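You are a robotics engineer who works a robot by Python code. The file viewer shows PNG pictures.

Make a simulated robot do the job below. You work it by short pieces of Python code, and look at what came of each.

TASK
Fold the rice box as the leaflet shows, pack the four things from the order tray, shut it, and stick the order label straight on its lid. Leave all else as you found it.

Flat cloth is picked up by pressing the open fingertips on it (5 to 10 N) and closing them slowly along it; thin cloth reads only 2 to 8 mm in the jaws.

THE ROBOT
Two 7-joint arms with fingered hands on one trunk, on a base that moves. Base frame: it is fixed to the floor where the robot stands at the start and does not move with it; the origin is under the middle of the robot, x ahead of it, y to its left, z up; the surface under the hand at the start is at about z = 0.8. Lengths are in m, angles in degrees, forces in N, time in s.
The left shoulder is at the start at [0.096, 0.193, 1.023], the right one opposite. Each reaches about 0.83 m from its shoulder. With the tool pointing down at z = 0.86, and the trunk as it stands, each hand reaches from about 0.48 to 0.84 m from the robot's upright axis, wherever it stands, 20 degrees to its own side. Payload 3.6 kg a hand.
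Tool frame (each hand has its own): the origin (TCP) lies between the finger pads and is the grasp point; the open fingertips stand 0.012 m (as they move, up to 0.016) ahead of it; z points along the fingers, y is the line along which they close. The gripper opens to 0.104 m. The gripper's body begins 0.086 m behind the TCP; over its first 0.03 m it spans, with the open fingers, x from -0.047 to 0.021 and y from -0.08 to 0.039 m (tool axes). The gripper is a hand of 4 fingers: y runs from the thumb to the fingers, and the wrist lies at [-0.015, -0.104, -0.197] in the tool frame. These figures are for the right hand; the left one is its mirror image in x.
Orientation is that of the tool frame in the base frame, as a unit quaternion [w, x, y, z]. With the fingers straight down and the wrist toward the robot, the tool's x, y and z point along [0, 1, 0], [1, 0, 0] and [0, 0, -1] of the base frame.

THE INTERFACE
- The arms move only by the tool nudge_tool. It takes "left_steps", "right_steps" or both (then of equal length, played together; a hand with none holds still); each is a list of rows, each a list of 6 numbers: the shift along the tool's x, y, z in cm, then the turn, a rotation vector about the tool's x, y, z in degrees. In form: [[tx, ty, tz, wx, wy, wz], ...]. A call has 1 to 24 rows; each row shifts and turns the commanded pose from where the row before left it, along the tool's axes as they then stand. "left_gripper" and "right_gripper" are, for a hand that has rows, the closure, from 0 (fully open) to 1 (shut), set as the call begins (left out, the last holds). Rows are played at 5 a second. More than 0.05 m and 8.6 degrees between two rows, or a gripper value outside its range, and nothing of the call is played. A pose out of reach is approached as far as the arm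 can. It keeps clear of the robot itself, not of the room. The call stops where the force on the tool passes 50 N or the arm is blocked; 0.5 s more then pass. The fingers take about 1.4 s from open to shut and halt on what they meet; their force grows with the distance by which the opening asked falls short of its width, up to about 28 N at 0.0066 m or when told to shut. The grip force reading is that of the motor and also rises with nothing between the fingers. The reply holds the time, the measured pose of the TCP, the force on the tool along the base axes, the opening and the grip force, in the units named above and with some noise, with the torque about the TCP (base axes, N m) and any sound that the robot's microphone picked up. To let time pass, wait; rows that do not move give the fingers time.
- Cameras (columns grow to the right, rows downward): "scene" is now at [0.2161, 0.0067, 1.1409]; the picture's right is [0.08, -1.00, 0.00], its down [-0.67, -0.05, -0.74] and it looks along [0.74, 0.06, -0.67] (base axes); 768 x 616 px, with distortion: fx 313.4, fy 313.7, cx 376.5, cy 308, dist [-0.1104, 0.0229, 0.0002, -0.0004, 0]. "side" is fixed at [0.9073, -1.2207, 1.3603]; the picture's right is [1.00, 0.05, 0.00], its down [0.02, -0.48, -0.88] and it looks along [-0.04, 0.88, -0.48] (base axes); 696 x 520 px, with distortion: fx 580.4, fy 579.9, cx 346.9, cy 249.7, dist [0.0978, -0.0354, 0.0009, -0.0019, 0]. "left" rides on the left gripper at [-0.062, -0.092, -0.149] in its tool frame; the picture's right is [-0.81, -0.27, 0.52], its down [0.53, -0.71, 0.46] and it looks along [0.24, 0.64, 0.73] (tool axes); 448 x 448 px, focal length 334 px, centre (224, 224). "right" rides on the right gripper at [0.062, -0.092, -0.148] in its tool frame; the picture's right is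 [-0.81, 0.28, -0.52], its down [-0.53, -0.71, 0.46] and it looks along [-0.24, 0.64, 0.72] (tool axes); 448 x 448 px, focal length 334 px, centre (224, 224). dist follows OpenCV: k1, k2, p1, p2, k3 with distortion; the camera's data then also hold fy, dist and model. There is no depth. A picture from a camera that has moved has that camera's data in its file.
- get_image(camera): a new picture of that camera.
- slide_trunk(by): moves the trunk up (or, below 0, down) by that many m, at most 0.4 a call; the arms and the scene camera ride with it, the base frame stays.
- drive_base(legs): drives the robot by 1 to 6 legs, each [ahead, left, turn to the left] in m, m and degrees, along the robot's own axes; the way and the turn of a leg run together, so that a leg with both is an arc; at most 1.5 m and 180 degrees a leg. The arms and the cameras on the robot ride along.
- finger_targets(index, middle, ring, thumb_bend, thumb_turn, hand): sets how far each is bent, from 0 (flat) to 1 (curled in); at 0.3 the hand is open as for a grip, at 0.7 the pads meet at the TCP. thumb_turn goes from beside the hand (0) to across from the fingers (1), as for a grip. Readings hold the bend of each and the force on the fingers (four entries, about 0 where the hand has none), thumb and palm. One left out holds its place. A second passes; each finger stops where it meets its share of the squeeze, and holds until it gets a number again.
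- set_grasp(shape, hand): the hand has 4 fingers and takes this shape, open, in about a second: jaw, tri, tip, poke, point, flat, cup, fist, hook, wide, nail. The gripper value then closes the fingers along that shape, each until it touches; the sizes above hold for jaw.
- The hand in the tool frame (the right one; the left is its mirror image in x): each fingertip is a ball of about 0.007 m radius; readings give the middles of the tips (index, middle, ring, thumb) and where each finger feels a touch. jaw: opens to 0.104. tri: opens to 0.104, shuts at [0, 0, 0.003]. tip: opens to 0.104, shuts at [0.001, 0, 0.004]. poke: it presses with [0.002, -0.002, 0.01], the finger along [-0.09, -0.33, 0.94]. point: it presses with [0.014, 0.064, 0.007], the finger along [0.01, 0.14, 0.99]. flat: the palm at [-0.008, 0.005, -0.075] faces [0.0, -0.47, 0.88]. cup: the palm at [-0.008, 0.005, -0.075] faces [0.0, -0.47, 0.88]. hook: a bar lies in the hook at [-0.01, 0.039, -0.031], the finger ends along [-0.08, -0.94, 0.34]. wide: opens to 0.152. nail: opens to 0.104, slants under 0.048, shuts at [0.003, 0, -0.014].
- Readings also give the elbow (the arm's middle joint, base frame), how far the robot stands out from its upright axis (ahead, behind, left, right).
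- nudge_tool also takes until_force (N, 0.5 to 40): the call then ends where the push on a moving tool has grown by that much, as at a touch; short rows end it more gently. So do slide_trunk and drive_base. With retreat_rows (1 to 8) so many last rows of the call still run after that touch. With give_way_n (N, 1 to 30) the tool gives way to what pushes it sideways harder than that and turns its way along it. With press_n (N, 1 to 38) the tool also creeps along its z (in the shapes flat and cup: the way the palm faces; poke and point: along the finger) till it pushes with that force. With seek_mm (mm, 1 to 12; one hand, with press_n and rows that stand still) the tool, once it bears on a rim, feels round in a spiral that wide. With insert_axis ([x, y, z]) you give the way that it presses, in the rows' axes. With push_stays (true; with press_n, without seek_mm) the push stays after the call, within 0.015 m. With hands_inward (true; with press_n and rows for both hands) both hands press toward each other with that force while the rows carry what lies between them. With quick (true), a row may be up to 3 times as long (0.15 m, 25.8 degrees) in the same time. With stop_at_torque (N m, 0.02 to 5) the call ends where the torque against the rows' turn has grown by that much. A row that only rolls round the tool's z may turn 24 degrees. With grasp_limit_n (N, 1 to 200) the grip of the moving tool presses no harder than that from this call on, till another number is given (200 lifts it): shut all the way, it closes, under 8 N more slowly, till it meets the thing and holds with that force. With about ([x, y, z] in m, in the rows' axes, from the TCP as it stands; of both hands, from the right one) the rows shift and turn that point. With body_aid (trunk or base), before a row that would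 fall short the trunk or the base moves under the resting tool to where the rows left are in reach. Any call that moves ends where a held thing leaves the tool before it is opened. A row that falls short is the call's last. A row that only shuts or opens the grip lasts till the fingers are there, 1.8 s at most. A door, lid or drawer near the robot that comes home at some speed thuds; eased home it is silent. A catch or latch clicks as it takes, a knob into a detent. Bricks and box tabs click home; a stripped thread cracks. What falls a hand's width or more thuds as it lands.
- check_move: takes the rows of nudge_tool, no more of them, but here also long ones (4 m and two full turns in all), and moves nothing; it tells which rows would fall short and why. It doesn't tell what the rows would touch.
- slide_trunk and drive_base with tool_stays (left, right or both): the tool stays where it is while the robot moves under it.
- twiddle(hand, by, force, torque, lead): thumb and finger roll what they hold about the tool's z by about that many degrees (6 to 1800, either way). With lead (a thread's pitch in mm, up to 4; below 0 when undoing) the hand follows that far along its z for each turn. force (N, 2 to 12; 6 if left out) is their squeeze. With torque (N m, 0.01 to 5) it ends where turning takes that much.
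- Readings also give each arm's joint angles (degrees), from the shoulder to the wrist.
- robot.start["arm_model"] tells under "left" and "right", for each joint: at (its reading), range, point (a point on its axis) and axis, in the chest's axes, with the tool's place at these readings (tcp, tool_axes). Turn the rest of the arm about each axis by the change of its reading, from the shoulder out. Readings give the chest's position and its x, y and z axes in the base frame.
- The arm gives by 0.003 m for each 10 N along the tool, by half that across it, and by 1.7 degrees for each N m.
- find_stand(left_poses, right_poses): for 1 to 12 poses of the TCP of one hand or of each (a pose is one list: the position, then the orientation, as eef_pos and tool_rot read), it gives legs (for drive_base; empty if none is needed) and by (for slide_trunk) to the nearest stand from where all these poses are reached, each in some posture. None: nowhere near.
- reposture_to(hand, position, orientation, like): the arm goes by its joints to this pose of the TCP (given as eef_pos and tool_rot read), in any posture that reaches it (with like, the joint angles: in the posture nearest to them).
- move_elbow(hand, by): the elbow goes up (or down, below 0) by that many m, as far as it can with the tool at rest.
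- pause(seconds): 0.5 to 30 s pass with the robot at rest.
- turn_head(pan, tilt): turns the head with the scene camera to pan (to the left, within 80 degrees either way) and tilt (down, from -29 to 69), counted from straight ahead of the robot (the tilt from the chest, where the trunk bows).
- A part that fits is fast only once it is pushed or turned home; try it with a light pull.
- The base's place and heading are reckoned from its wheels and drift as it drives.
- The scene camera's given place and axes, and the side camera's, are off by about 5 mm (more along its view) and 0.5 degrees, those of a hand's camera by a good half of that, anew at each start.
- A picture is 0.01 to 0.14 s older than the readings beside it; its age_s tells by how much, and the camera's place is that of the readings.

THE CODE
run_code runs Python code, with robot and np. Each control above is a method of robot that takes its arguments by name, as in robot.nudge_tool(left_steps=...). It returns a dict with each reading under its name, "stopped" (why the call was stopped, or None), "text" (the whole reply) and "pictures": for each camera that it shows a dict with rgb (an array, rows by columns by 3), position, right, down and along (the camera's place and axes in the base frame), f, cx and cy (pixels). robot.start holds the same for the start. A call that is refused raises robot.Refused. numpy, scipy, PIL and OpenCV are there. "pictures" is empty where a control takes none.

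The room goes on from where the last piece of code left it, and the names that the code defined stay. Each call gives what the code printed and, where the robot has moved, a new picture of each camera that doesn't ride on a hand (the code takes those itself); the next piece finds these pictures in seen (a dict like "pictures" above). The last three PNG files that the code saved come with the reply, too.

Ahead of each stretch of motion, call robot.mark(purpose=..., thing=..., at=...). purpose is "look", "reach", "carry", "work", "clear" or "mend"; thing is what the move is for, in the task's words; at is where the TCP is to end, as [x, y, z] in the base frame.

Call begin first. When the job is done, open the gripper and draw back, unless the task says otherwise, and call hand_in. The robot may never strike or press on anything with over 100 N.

Request:
begin()

```text
The code runs in /workdir/runs/start0.
time: 0.0
left_eef_pos: [0.4712, 0.1793, 1.0769]
left_tool_rot: [0.0, 0.707, 0.707, 0.0]
left_ft_force: [0.1, -0.1, 0.4]
left_torque: [0.0, 0.01, -0.01]
left_opening: 0.1038
left_finger_force: 0.1
left_shape: jaw
left_bend: [0.3, 0.3, 0.3, 0.3, 0.97]
left_finger forces: [0.0, 0.1, 0.0, 0.0, 0.0, 0.0]
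left_fingertips: [[-0.0065, 0.0578, 0.0024], [0.0107, 0.0589, 0.0039], [0.0287, 0.0596, -0.0003], [0.0, -0.0594, 0.0023]]
left_joint angles: [138.2, 47.6, -50.2, 115.6, 82.5, -115.2, 60.4]
left_elbow: [0.3149, 0.4071, 1.0866]
right_eef_pos: [0.4495, -0.1809, 1.0518]
right_tool_rot: [0.0, 0.707, 0.707, 0.0]
right_ft_force: [-0.8, 0.9, 0.7]
right_torque: [-0.01, -0.03, -0.02]
right_opening: 0.1038
right_finger_force: 0.1
right_shape: jaw
right_bend: [0.3, 0.3, 0.3, 0.3, 0.97]
right_finger forces: [0.0, 0.0, 0.1, 0.1, 0.0, 0.1]
right_fingertips: [[0.0057, 0.0584, 0.0034], [-0.0109, 0.0593, 0.0043], [-0.0278, 0.06, 0.0002], [-0.0006, -0.059, 0.0021]]
right_joint angles: [134.2, 50.5, -47.8, 123.3, -96.0, 115.2, -115.4]
right_elbow: [0.307, -0.419, 1.0681]
trunk travel left (down, up): [-0.25, 0.286]
robot x, y, heading: [0.0006, 0.0019, 0.1]
stands out: [0.547, 0.292, 0.484, 0.495]
chest position: [0.08, 0.0003, 1.0336]
chest axes: [[0.8012, 0.0, -0.5984], [0.0, 1.0, 0.0], [0.5984, 0.0, 0.8012]]
head pan, tilt: [4.5, 42.0]
at 0 s; pictures: scene, side
```

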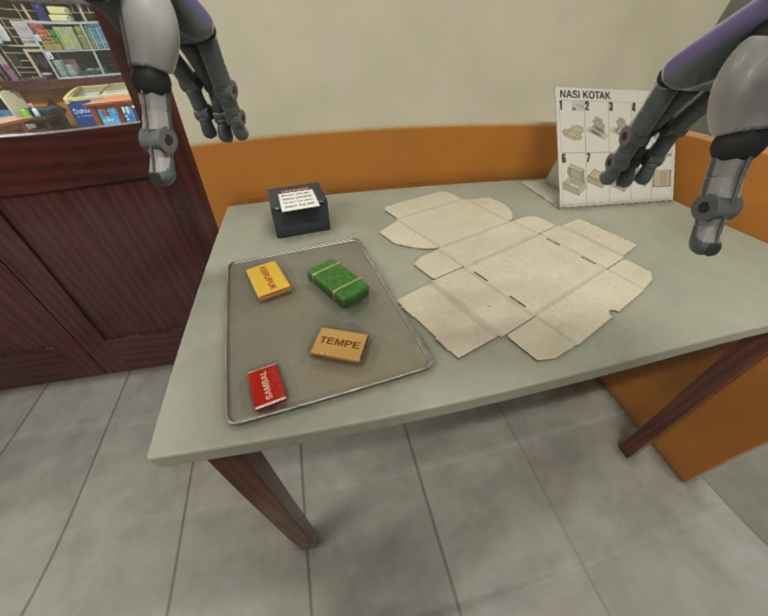

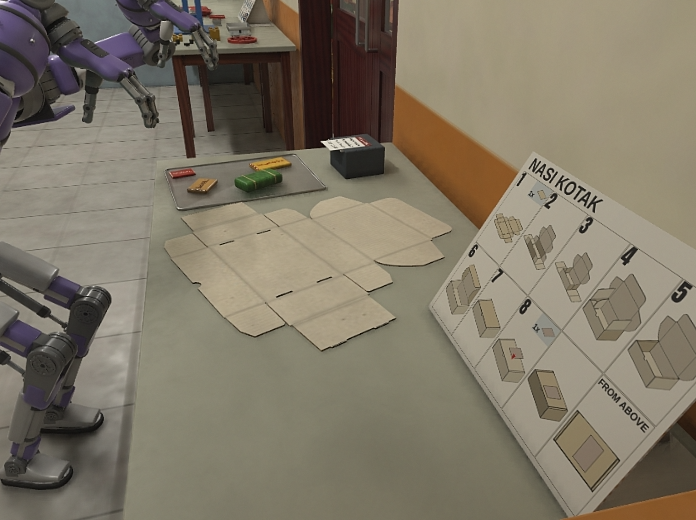

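```python
import cv2, os
from PIL import Image
print(robot.start.keys())
for k,v in robot.start['pictures'].items():
    print(k, {a:b for a,b in v.items() if a!='rgb'})
print(robot.start['arm_model'])
P0=robot.start['pictures']
def crop(p,x0,y0,x1,y1,s,name):
    im=p['rgb'] if isinstance(p,dict) else p
    c=cv2.resize(im[y0:y1,x0:x1],None,fx=s,fy=s,interpolation=cv2.INTER_CUBIC)
    Image.fromarray(c).save(name)
crop(P0['side'],420,140,696,520,4,'a.png')
crop(P0['scene'],370,170,670,370,4,'b.png')
r=robot.get_image(camera='right')
print(r.keys())
l=robot.get_image(camera='left')
Image.fromarray(np.hstack([l['pictures']['left']['rgb'],r['pictures']['right']['rgb']])).save('c.png')
```

```text
dict_keys(['stopped', 'text', 'time', 'left_eef_pos', 'left_tool_rot', 'left_ft_force', 'left_torque', 'left_opening', 'left_finger_force', 'left_shape', 'left_bend', 'left_finger forces', 'left_fingertips', 'left_joint angles', 'left_elbow', 'right_eef_pos', 'right_tool_rot', 'right_ft_force', 'right_torque', 'right_opening', 'right_finger_force', 'right_shape', 'right_bend', 'right_finger forces', 'right_fingertips', 'right_joint angles', 'right_elbow', 'trunk travel left (down, up)', 'robot x, y, heading', 'stands out', 'chest position', 'chest axes', 'head pan, tilt', 'pictures', 'arm_model'])
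scene {'position': array([0.2161, 0.0067, 1.1409]), 'right': array([ 0.0783, -0.9969,  0.    ]), 'down': array([-0.6675, -0.0524, -0.7428]), 'along': array([ 0.7405,  0.0582, -0.6695]), 'f': 313.4, 'cx': 376.5, 'cy': 308.0, 'fy': 313.7, 'dist': array([-0.1104,  0.0229,  0.0002, -0.0004,  0.    ]), 'model': 'radial', 'age_s': 0.094}
right {'position': array([ 0.3565, -0.119 ,  1.1994]), 'right': array([ 0.2756, -0.8109,  0.5163]), 'down': array([-0.7133, -0.5325, -0.4558]), 'along': array([ 0.6445, -0.2427, -0.7251]), 'f': 334.2, 'cx': 224.0, 'cy': 224.0, 'age_s': 0.099}
left {'position': array([0.3787, 0.1179, 1.2254]), 'right': array([-0.2736, -0.811 , -0.5172]), 'down': array([-0.7152,  0.5311, -0.4544]), 'along': array([ 0.6431,  0.2456, -0.7253]), 'f': 334.2, 'cx': 224.0, 'cy': 224.0, 'age_s': 0.112}
side {'position': array([ 0.9073, -1.2207,  1.3603]), 'right': array([0.999 , 0.0455, 0.    ]), 'down': array([ 0.0218, -0.479 , -0.8775]), 'along': array([-0.04  ,  0.8766, -0.4795]), 'f': 580.4, 'cx': 346.9, 'cy': 249.7, 'fy': 579.9, 'dist': array([ 0.0978, -0.0354,  0.0009, -0.0019,  0.    ]), 'model': 'radial', 'age_s': 0.108}
{'left': {'at': [138.18, 47.59, -50.24, 115.58, 82.46, -115.17, 60.39], 'range': [[-66.0, 170.0], [-23.0, 147.0], [-147.0, 147.0], [2.0, 144.0], [-164.0, 164.0], [-115.0, 115.0], [-172.0, 172.0]], 'point': [[0.02, 0.1246, 0.0], [0.02, 0.1926, 0.0], [0.0621, 0.2617, 0.047], [0.1574, 0.4079, 0.1816], [0.142, 0.3483, 0.2561], [0.0866, 0.1943, 0.3637], [0.1394, 0.1943, 0.3482]], 'axis': [[0.0, -1.0, 0.0], [-0.7453, 0.0, 0.6668], [-0.4496, -0.7384, -0.5026], [0.8878, -0.4313, -0.1607], [0.2827, 0.7865, -0.5492], [-0.2436, -0.4949, -0.8341], [-0.9599, 0.0, 0.2803]], 'slides': [False, False, False, False, False, False, False], 'tcp': [0.2883, 0.1792,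 0.268], 'tool_axes': [[-0.0002, 1.0, -0.0009], [0.8016, 0.0007, 0.5979], [0.5979, -0.0006, -0.8016]]}, 'right': {'at': [134.22, 50.53, -47.76, 123.34, -96.03, 115.16, -115.41], 'range': [[-66.0, 170.0], [-23.0, 147.0], [-147.0, 147.0], [2.0, 144.0], [-164.0, 164.0], [-115.0, 115.0], [-172.0, 172.0]], 'point': [[0.02, -0.1246, 0.0], [0.02, -0.1926, 0.0], [0.0626, -0.2649, 0.0415], [0.1604, -0.4197, 0.164], [0.1429, -0.3557, 0.2342], [0.0842, -0.1956, 0.3305], [0.137, -0.1955, 0.3152]], 'axis': [[0.0, -1.0, 0.0], [0.6974, 0.0, -0.7167], [0.4556, -0.7719, 0.4434], [-0.8882, -0.4273, 0.1687], [-0.2999, 0.8174, 0.4918], [-0.2528, 0.429, -0.8672], [0.9601, 0.0004, -0.2797]], 'slides': [False, False, False, False, False, False, False], 'tcp': [0.2859, -0.1805, 0.235], 'tool_axes': [[-0.0004, 1.0, 0.0], [0.8012, 0.0003, 0.5985], [0.5985, 0.0002, -0.8012]]}}
dict_keys(['stopped', 'text', 'taken', 'pictures'])
at 0 s; pictures: a.png, b.png, c.png
```

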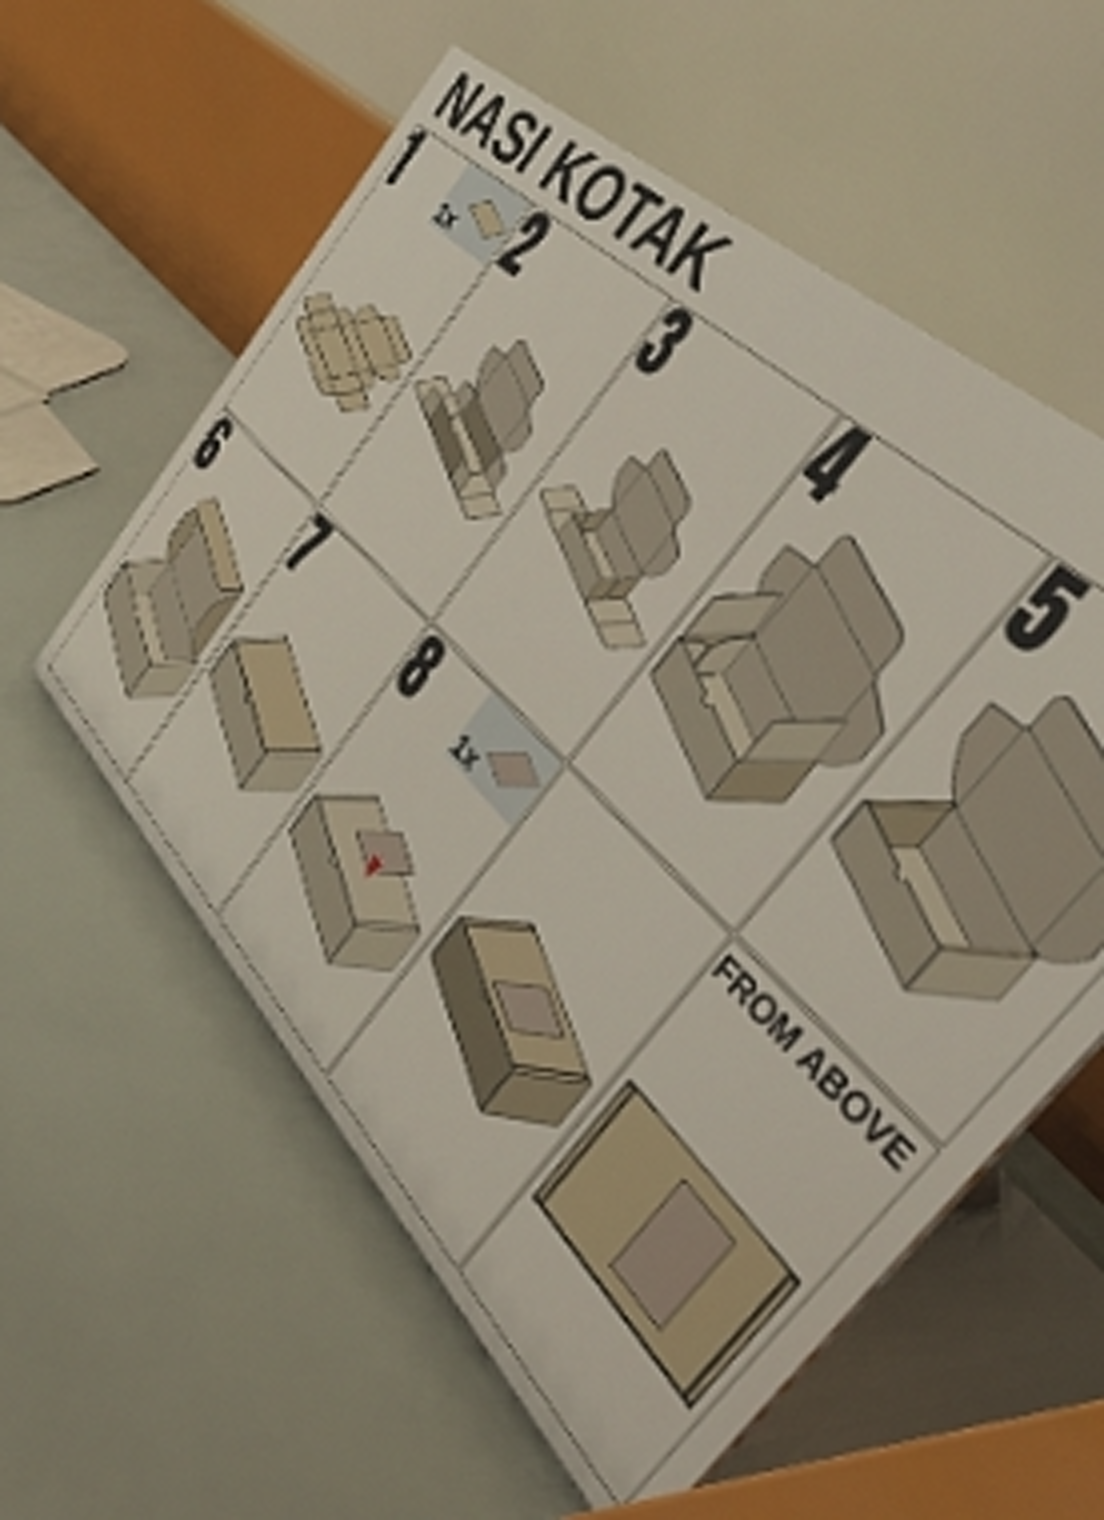

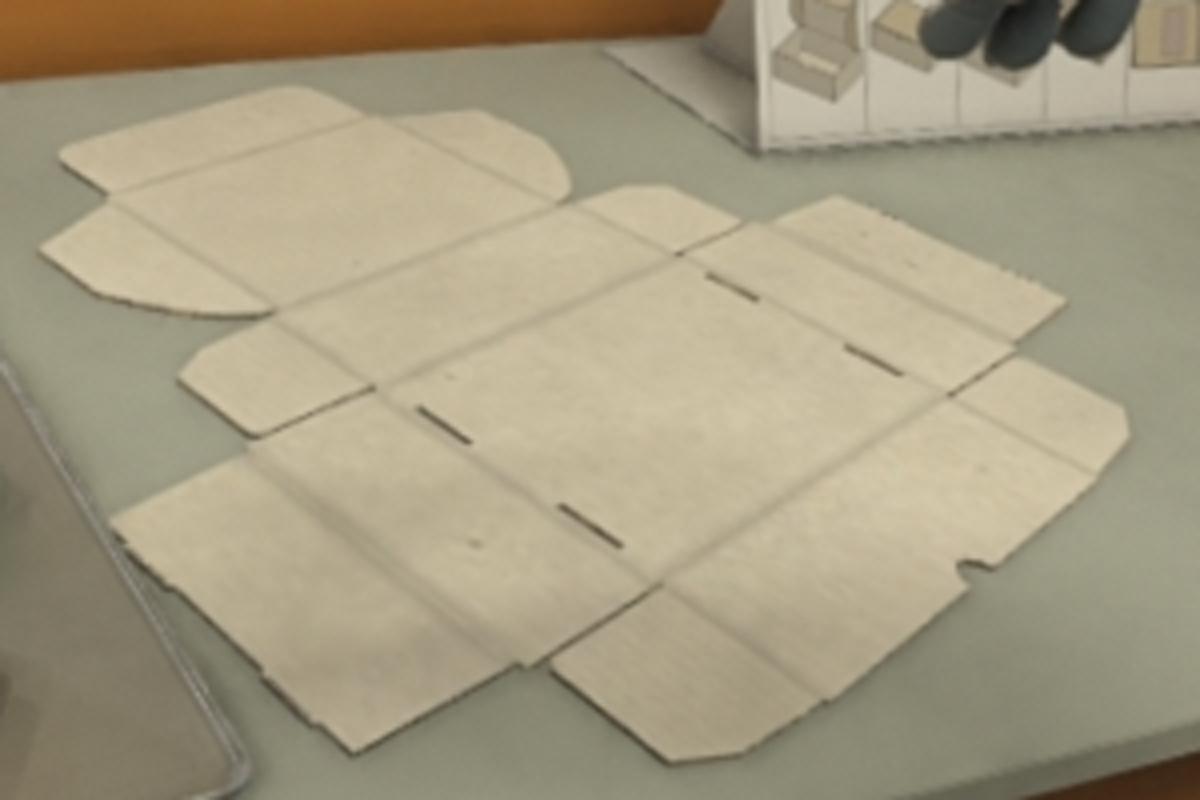

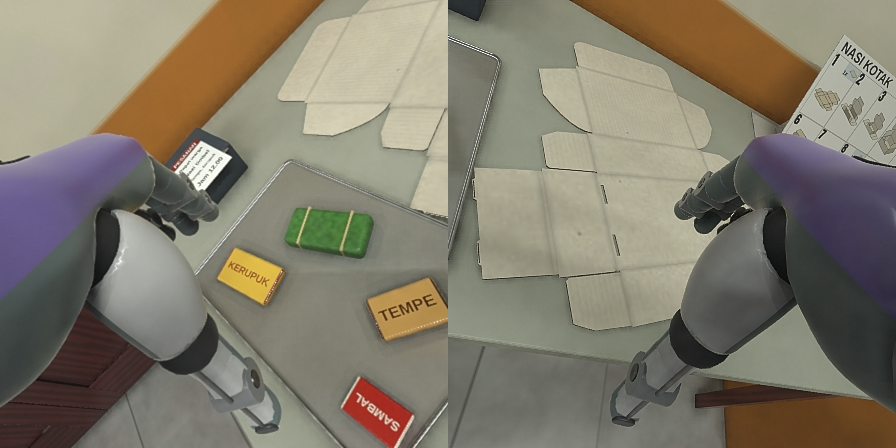

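```python
from scipy.spatial.transform import Rotation as Rot
def proj(p,X):
    X=np.asarray(X,float); d=X-p['position']
    x=d@p['right']; y=d@p['down']; z=d@p['along']
    x=x/z; y=y/z
    if 'dist' in p:
        k1,k2,p1,p2,k3=p['dist']; r2=x*x+y*y
        f=1+k1*r2+k2*r2**2+k3*r2**3
        x,y=x*f+2*p1*x*y+p2*(r2+2*x*x), y*f+p1*(r2+2*y*y)+2*p2*x*y
    u=p['f']*x+p['cx']; v=p.get('fy',p['f'])*y+p['cy']
    u=np.where(z>0,u,-1e4)
    return np.stack([u,v],-1)
def ray(p,u,v):
    K=np.array([[p['f'],0,p['cx']],[0,p.get('fy',p['f']),p['cy']],[0,0,1.]])
    if 'dist' in p:
        q=cv2.undistortPointsIter(np.array([[[u,v]]],float),K,np.array(p['dist']),None,None,(3,100,1e-9))[0,0]
    else: q=[(u-p['cx'])/p['f'],(v-p['cy'])/p['f']]
    d=q[0]*p['right']+q[1]*p['down']+p['along']
    return d/np.linalg.norm(d)
def hit(p,u,v,z):
    d=ray(p,u,v); t=(z-p['position'][2])/d[2]
    return p['position']+t*d
def tri(obs):
    A=np.zeros((3,3));b=np.zeros(3)
    for p,u,v in obs:
        d=ray(p,u,v);M=np.eye(3)-np.outer(d,d);A+=M;b+=M@p['position']
    X=np.linalg.solve(A,b)
    return X,[np.round(proj(p,X)-[u,v],1) for p,u,v in obs]
def top(p,z,xr=(0.3,1.0),yr=(-0.5,0.4),res=0.001,grid=0.05):
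    xs=np.arange(xr[1],xr[0],-res); ys=np.arange(yr[1],yr[0],-res)
    X=np.stack(list(np.meshgrid(xs,ys,indexing='ij'))+[np.full((len(xs),len(ys)),z)],-1)
    uv=proj(p,X).astype(np.float32)
    im=cv2.remap(p['rgb'],uv[...,0],uv[...,1],cv2.INTER_CUBIC)
    if grid:
        for x in np.arange(np.ceil(xr[0]/grid)*grid,xr[1],grid):
            r=int(round((xr[1]-x)/res)); cv2.line(im,(0,r),(12,r),(255,0,0),1); cv2.putText(im,'%.2f'%x,(14,r+4),0,0.4,(255,0,0),1)
            for y in np.arange(np.ceil(yr[0]/grid)*grid,yr[1],grid):
                c=int(round((yr[1]-y)/res)); cv2.circle(im,(c,r),1,(255,0,0),-1)
        for y in np.arange(np.ceil(yr[0]/grid)*grid,yr[1],grid):
            c=int(round((yr[1]-y)/res)); cv2.line(im,(c,0),(c,12),(255,0,0),1); cv2.putText(im,'%.2f'%y,(c-15,24),0,0.4,(255,0,0),1)
    return im
def save(im,n): Image.fromarray(im).save(n)
save(top(P0['scene'],0.8,res=0.0008),'a.png')
save(top(P0['side'],0.8,res=0.0008),'b.png')
# leaflet
src=np.float32([[533,151],[429,308],[574,520],[696,243]])
S=P0['side']
ims=[robot.get_image(camera='side')['pictures']['side']['rgb'].astype(float) for i in range(6)]
avg=np.mean(ims,0).astype(np.uint8)
# grid corners (crop coords/4 + offset)
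def cc(x,y): return [420+x/4-0.375,140+y/4-0.375]
src=np.float32([cc(420,127),cc(48,668),cc(618,1503),cc(941,1147),cc(1053,558),cc(226,410),cc(735,935)])
dst=np.float32([[0,0],[0,2],[5,2],[5,1],[4,0],[0,1],[4,1]])*np.float32([300,400])+np.float32([30,100])
H,_=cv2.findHomography(src,dst)
save(cv2.warpPerspective(avg,H,(1560,940),flags=cv2.INTER_CUBIC),'c.png')
```

```text
at 0 s; pictures: a.png, b.png, c.png
```

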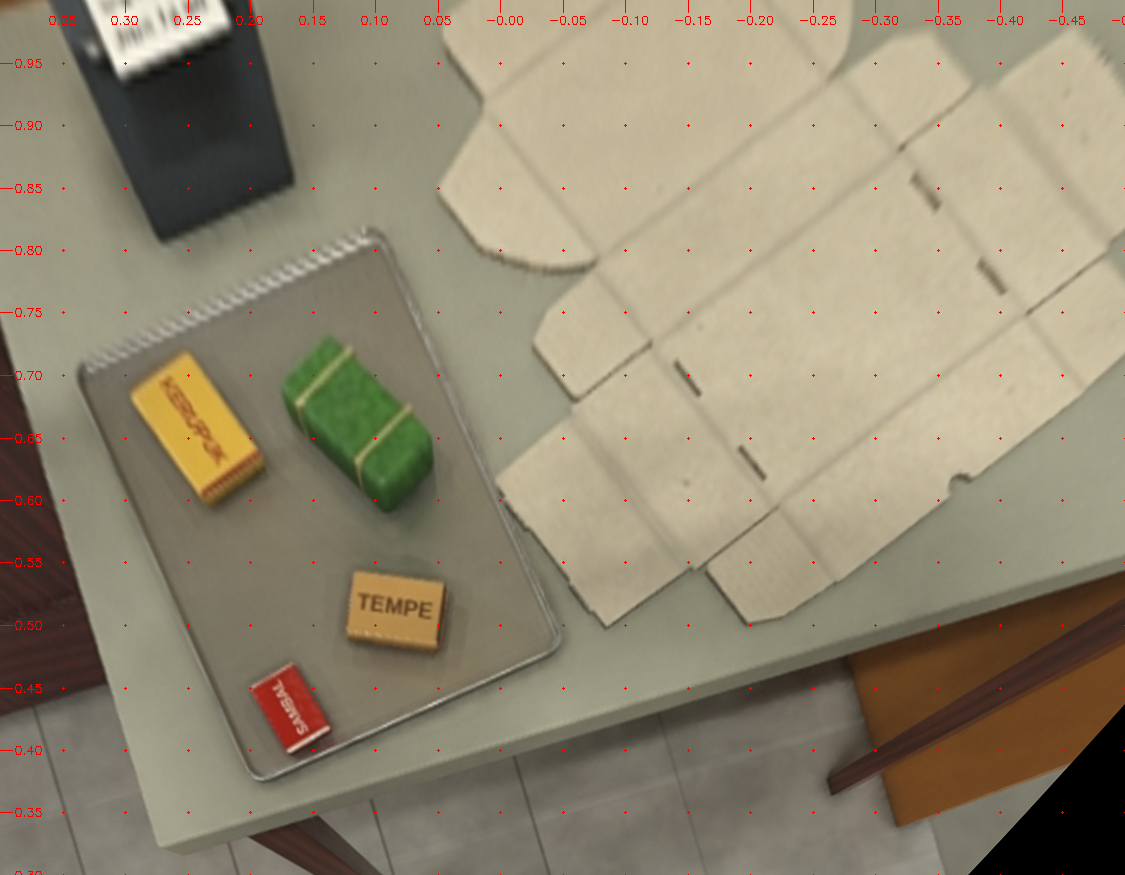

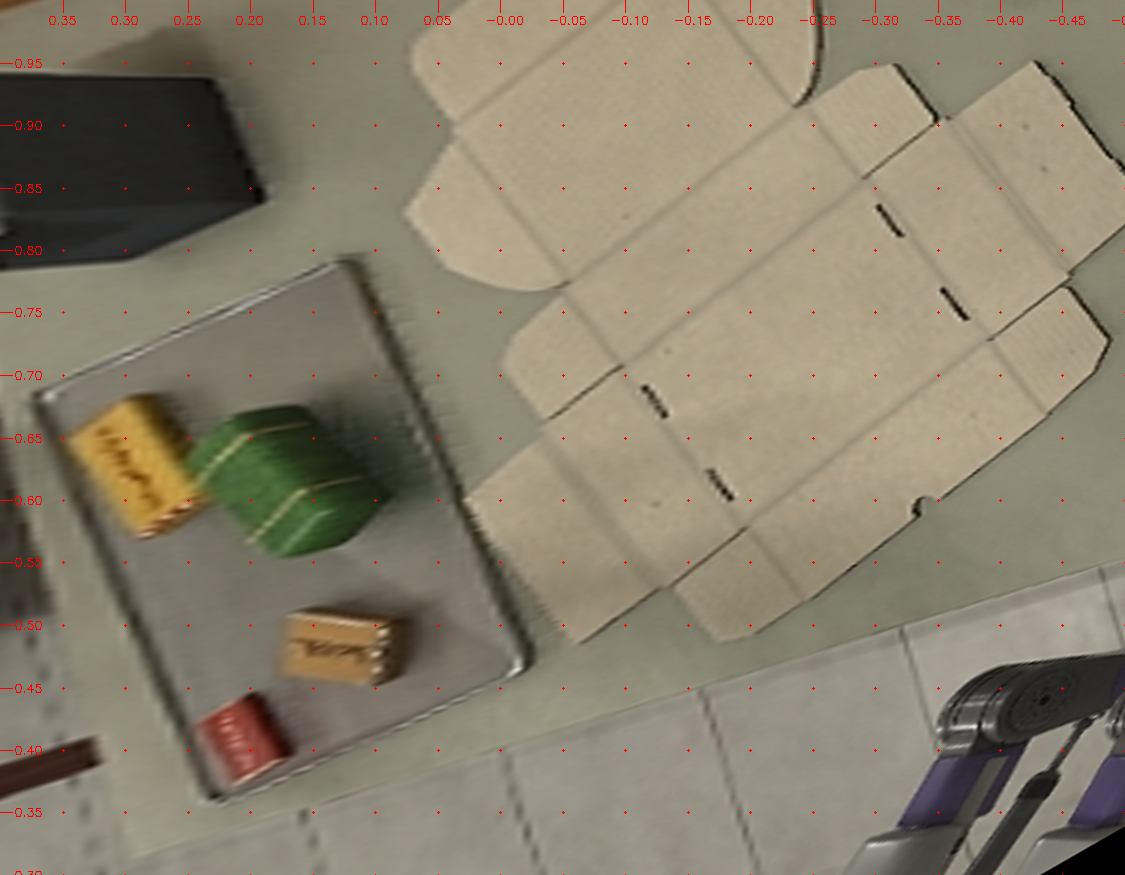

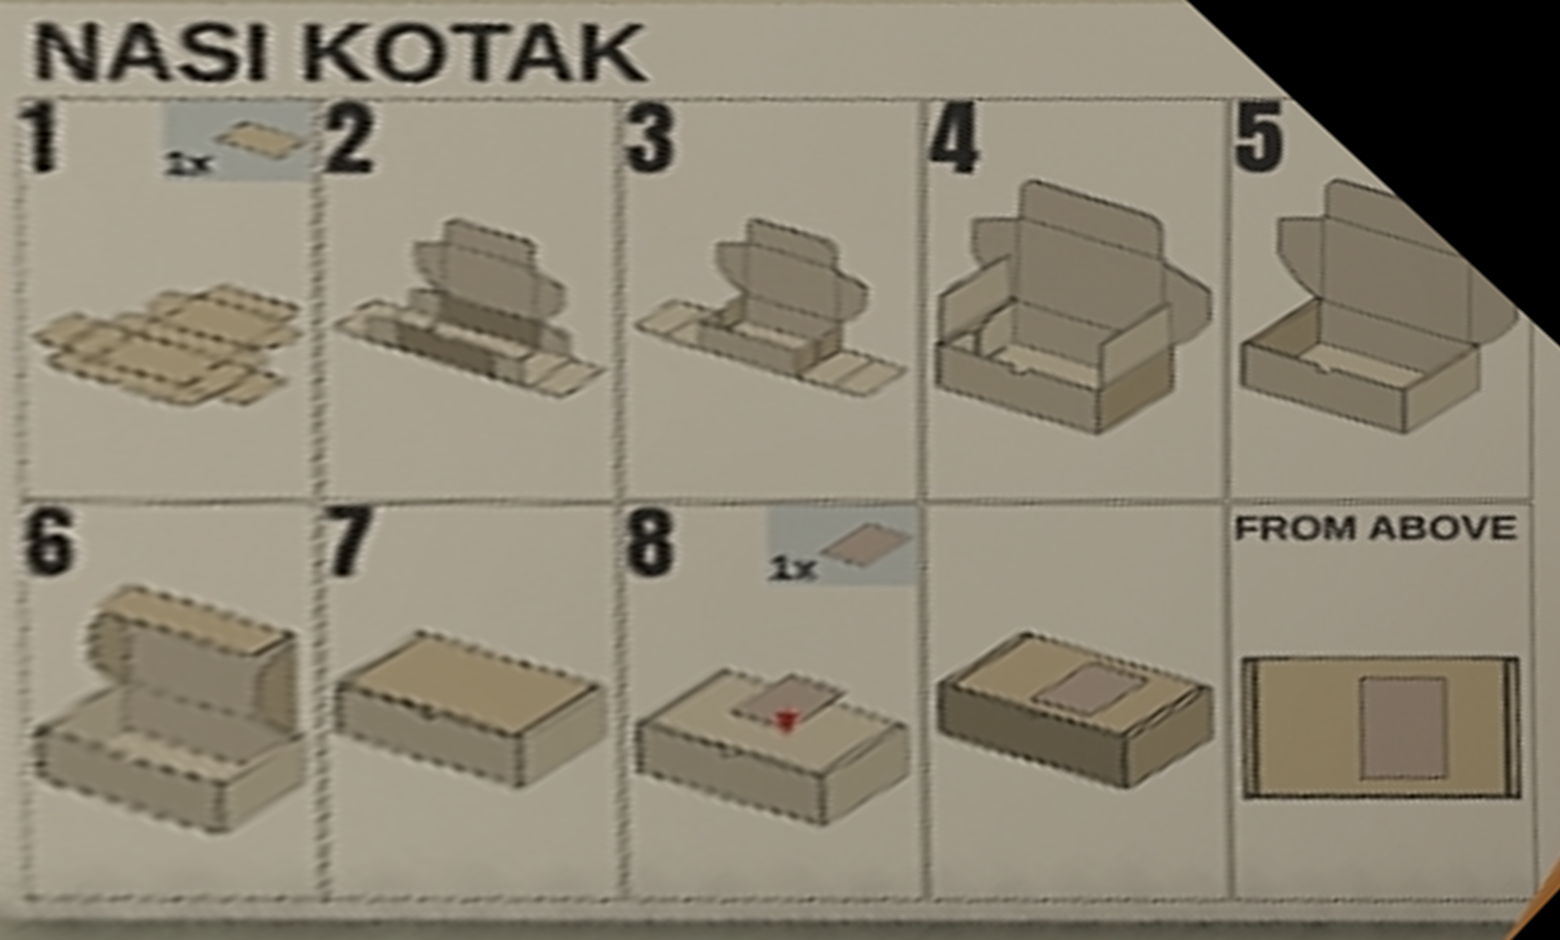

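```python
def avgpic(cam,n=5):
    ps=[robot.get_image(camera=cam)['pictures'][cam] for i in range(n)]
    p=dict(ps[-1]); p['rgb']=np.mean([q['rgb'].astype(float) for q in ps],0).round().astype(np.uint8); return p
A0={c:avgpic(c) for c in ['scene','side','left','right']}
def gcrop(p,x0,y0,x1,y1,s,step=10):
    im=p['rgb']
    c=cv2.resize(im[y0:y1,x0:x1],None,fx=s,fy=s,interpolation=cv2.INTER_CUBIC)
    for x in range((x0//step+1)*step,x1,step):
        X=int((x-x0+0.5)*s); cv2.line(c,(X,0),(X,6),(255,0,0),1)
        if x%(2*step)==0: cv2.putText(c,str(x),(X-12,18),0,0.4,(255,0,0),1)
    for y in range((y0//step+1)*step,y1,step):
        Y=int((y-y0+0.5)*s); cv2.line(c,(0,Y),(6,Y),(255,0,0),1)
        if y%(2*step)==0: cv2.putText(c,str(y),(8,Y+4),0,0.4,(255,0,0),1)
    return c
def darkc(p,u,v,w=9,h=6):
    g=p['rgb'].astype(float).mean(2)[v-h:v+h+1,u-w:u+w+1]
    m=np.median(g); ww=np.clip(m-g-18,0,None)
    yy,xx=np.mgrid[v-h:v+h+1,u-w:u+w+1]
    return (ww*xx).sum()/ww.sum(),(ww*yy).sum()/ww.sum()
sc=[darkc(A0['scene'],*q) for q in [(481,276),(518,301),(553,242),(588,260)]]
sd=[darkc(A0['side'],*q,w=11,h=4) for q in [(263,233),(227,242),(324,280),(284,294)]]
rt=[darkc(A0['right'],*q,w=4,h=13) for q in [(156,193),(168,245)]]
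print(sc,sd,rt)
for i in range(4):
    print(tri([(A0['scene'],*sc[i]),(A0['side'],*sd[i])]))
for i in range(2):
    print(tri([(A0['scene'],*sc[i]),(A0['right'],*rt[i])]))
    print(tri([(A0['side'],*sd[i]),(A0['right'],*rt[i])]))
save(gcrop(A0['right'],0,20,300,340,4),'a.png')
save(gcrop(A0['side'],150,120,470,360,4),'b.png')
```

```text
[(np.float64(480.40953221535756), np.float64(275.97903795233896)), (np.float64(517.2357978279031), np.float64(301.13554720133664)), (np.float64(553.1447016918968), np.float64(241.53472840605525)), (np.float64(587.8321483771251), np.float64(259.56105100463674))] [(np.float64(263.3181936831114), np.float64(231.4980422866092)), (np.float64(225.82022749752718), np.float64(242.4013353115727)), (np.float64(323.6935766935767), np.float64(279.1730431730432)), (np.float64(283.498496993988), np.float64(293.8007264529058))] [(np.float64(156.01144931583357), np.float64(193.51996648980727)), (np.float64(168.09089801389058), np.float64(244.71414646033872))]
(array([ 0.68310072, -0.14467392,  0.81034388]), [array([-0.1, -0.3]), array([-0.2,  0.2])])
(array([ 0.61669824, -0.19528745,  0.81028066]), [array([0. , 0.1]), array([ 0. , -0.1])])
(array([ 0.82482121, -0.32970888,  0.81136971]), [array([0., 0.]), array([-0. , -0.1])])
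(array([ 0.75956684, -0.38007621,  0.81120893]), [array([0.1, 0.2]), array([ 0.2, -0.2])])
(array([ 0.66184565, -0.13511273,  0.82748301]), [array([-1.4, -1.3]), array([0.6, 2.3])])
(array([ 0.68177969, -0.13386534,  0.80583381]), [array([ 0.2, -0.2]), array([-0. ,  0.5])])
(array([ 0.59999627, -0.1833931 ,  0.82668379]), [array([-1.6, -1.3]), array([0.7, 2.3])])
(array([ 0.61491999, -0.18518572,  0.80564716]), [array([ 0.5, -0.4]), array([-0.1,  1. ])])
at 0 s; pictures: a.png, b.png
```

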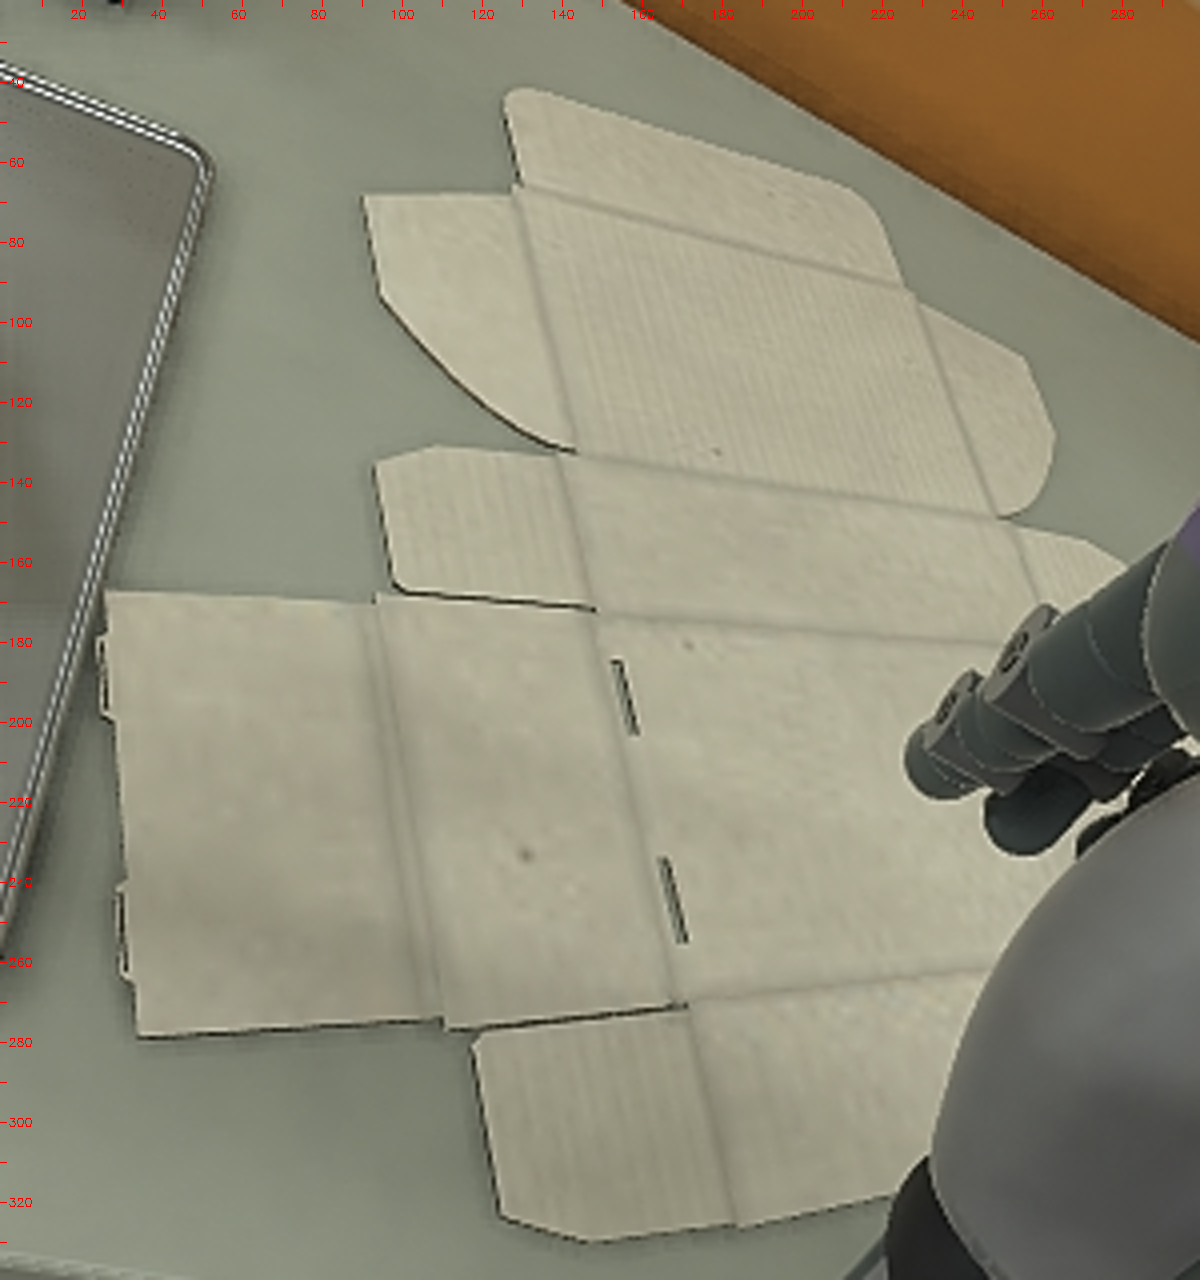

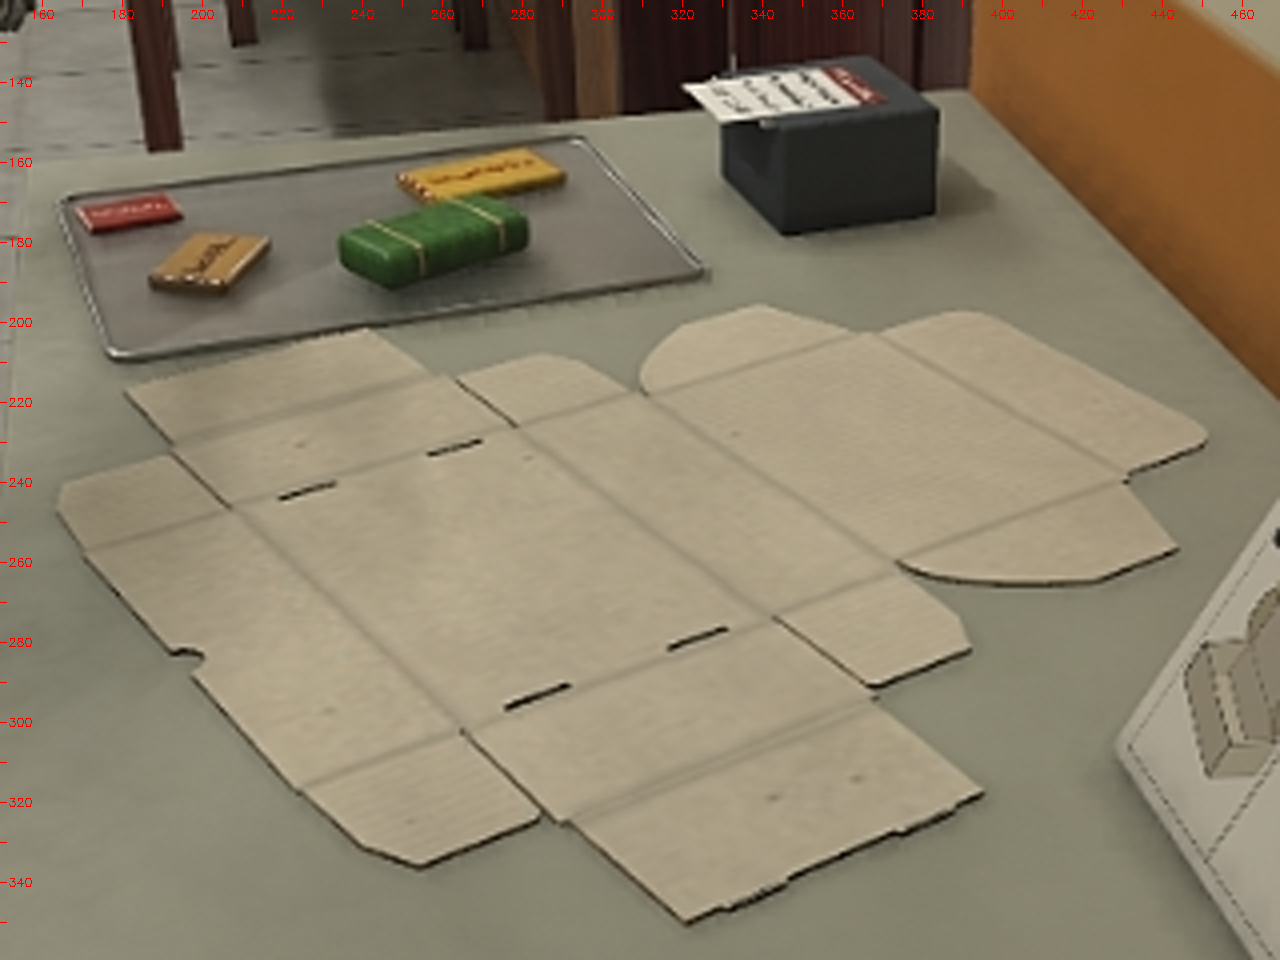

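```python
def frame(c,yaw):
    a=np.radians(yaw); T=np.eye(4); T[:3,:3]=Rot.from_euler('z',a).as_matrix(); T[:3,3]=c; return T
def topf(p,T,z,xr,yr,res=0.0005,grid=0.02):
    xs=np.arange(xr[1],xr[0],-res); ys=np.arange(yr[1],yr[0],-res)
    X=np.stack(list(np.meshgrid(xs,ys,indexing='ij'))+[np.full((len(xs),len(ys)),z)],-1)
    X=X@T[:3,:3].T+T[:3,3]
    uv=proj(p,X).astype(np.float32)
    im=cv2.remap(p['rgb'],uv[...,0],uv[...,1],cv2.INTER_CUBIC)
    if grid:
        for x in np.arange(np.ceil(xr[0]/grid)*grid,xr[1],grid):
            r=int(round((xr[1]-x)/res)); cv2.line(im,(0,r),(8,r),(255,0,0),1); cv2.putText(im,'%.0f'%(x*1000),(10,r+4),0,0.35,(255,0,0),1)
            for y in np.arange(np.ceil(yr[0]/grid)*grid,yr[1],grid):
                c=int(round((yr[1]-y)/res)); cv2.circle(im,(c,r),1,(255,0,0),-1)
        for y in np.arange(np.ceil(yr[0]/grid)*grid,yr[1],grid):
            c=int(round((yr[1]-y)/res)); cv2.line(im,(c,0),(c,8),(255,0,0),1); cv2.putText(im,'%.0f'%(y*1000),(c-12,20),0,0.35,(255,0,0),1)
    return im
B=frame([0.721,-0.2624,0.8108],37.4)
save(topf(A0['scene'],B,0,(-0.2,0.4),(-0.32,0.32)),'a.png')
save(topf(A0['side'],B,0,(-0.2,0.4),(-0.32,0.32)),'b.png')
save(topf(A0['right'],B,-0.004,(-0.2,0.4),(-0.32,0.32)),'c.png')
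```

```text
at 0 s; pictures: a.png, b.png, c.png
```

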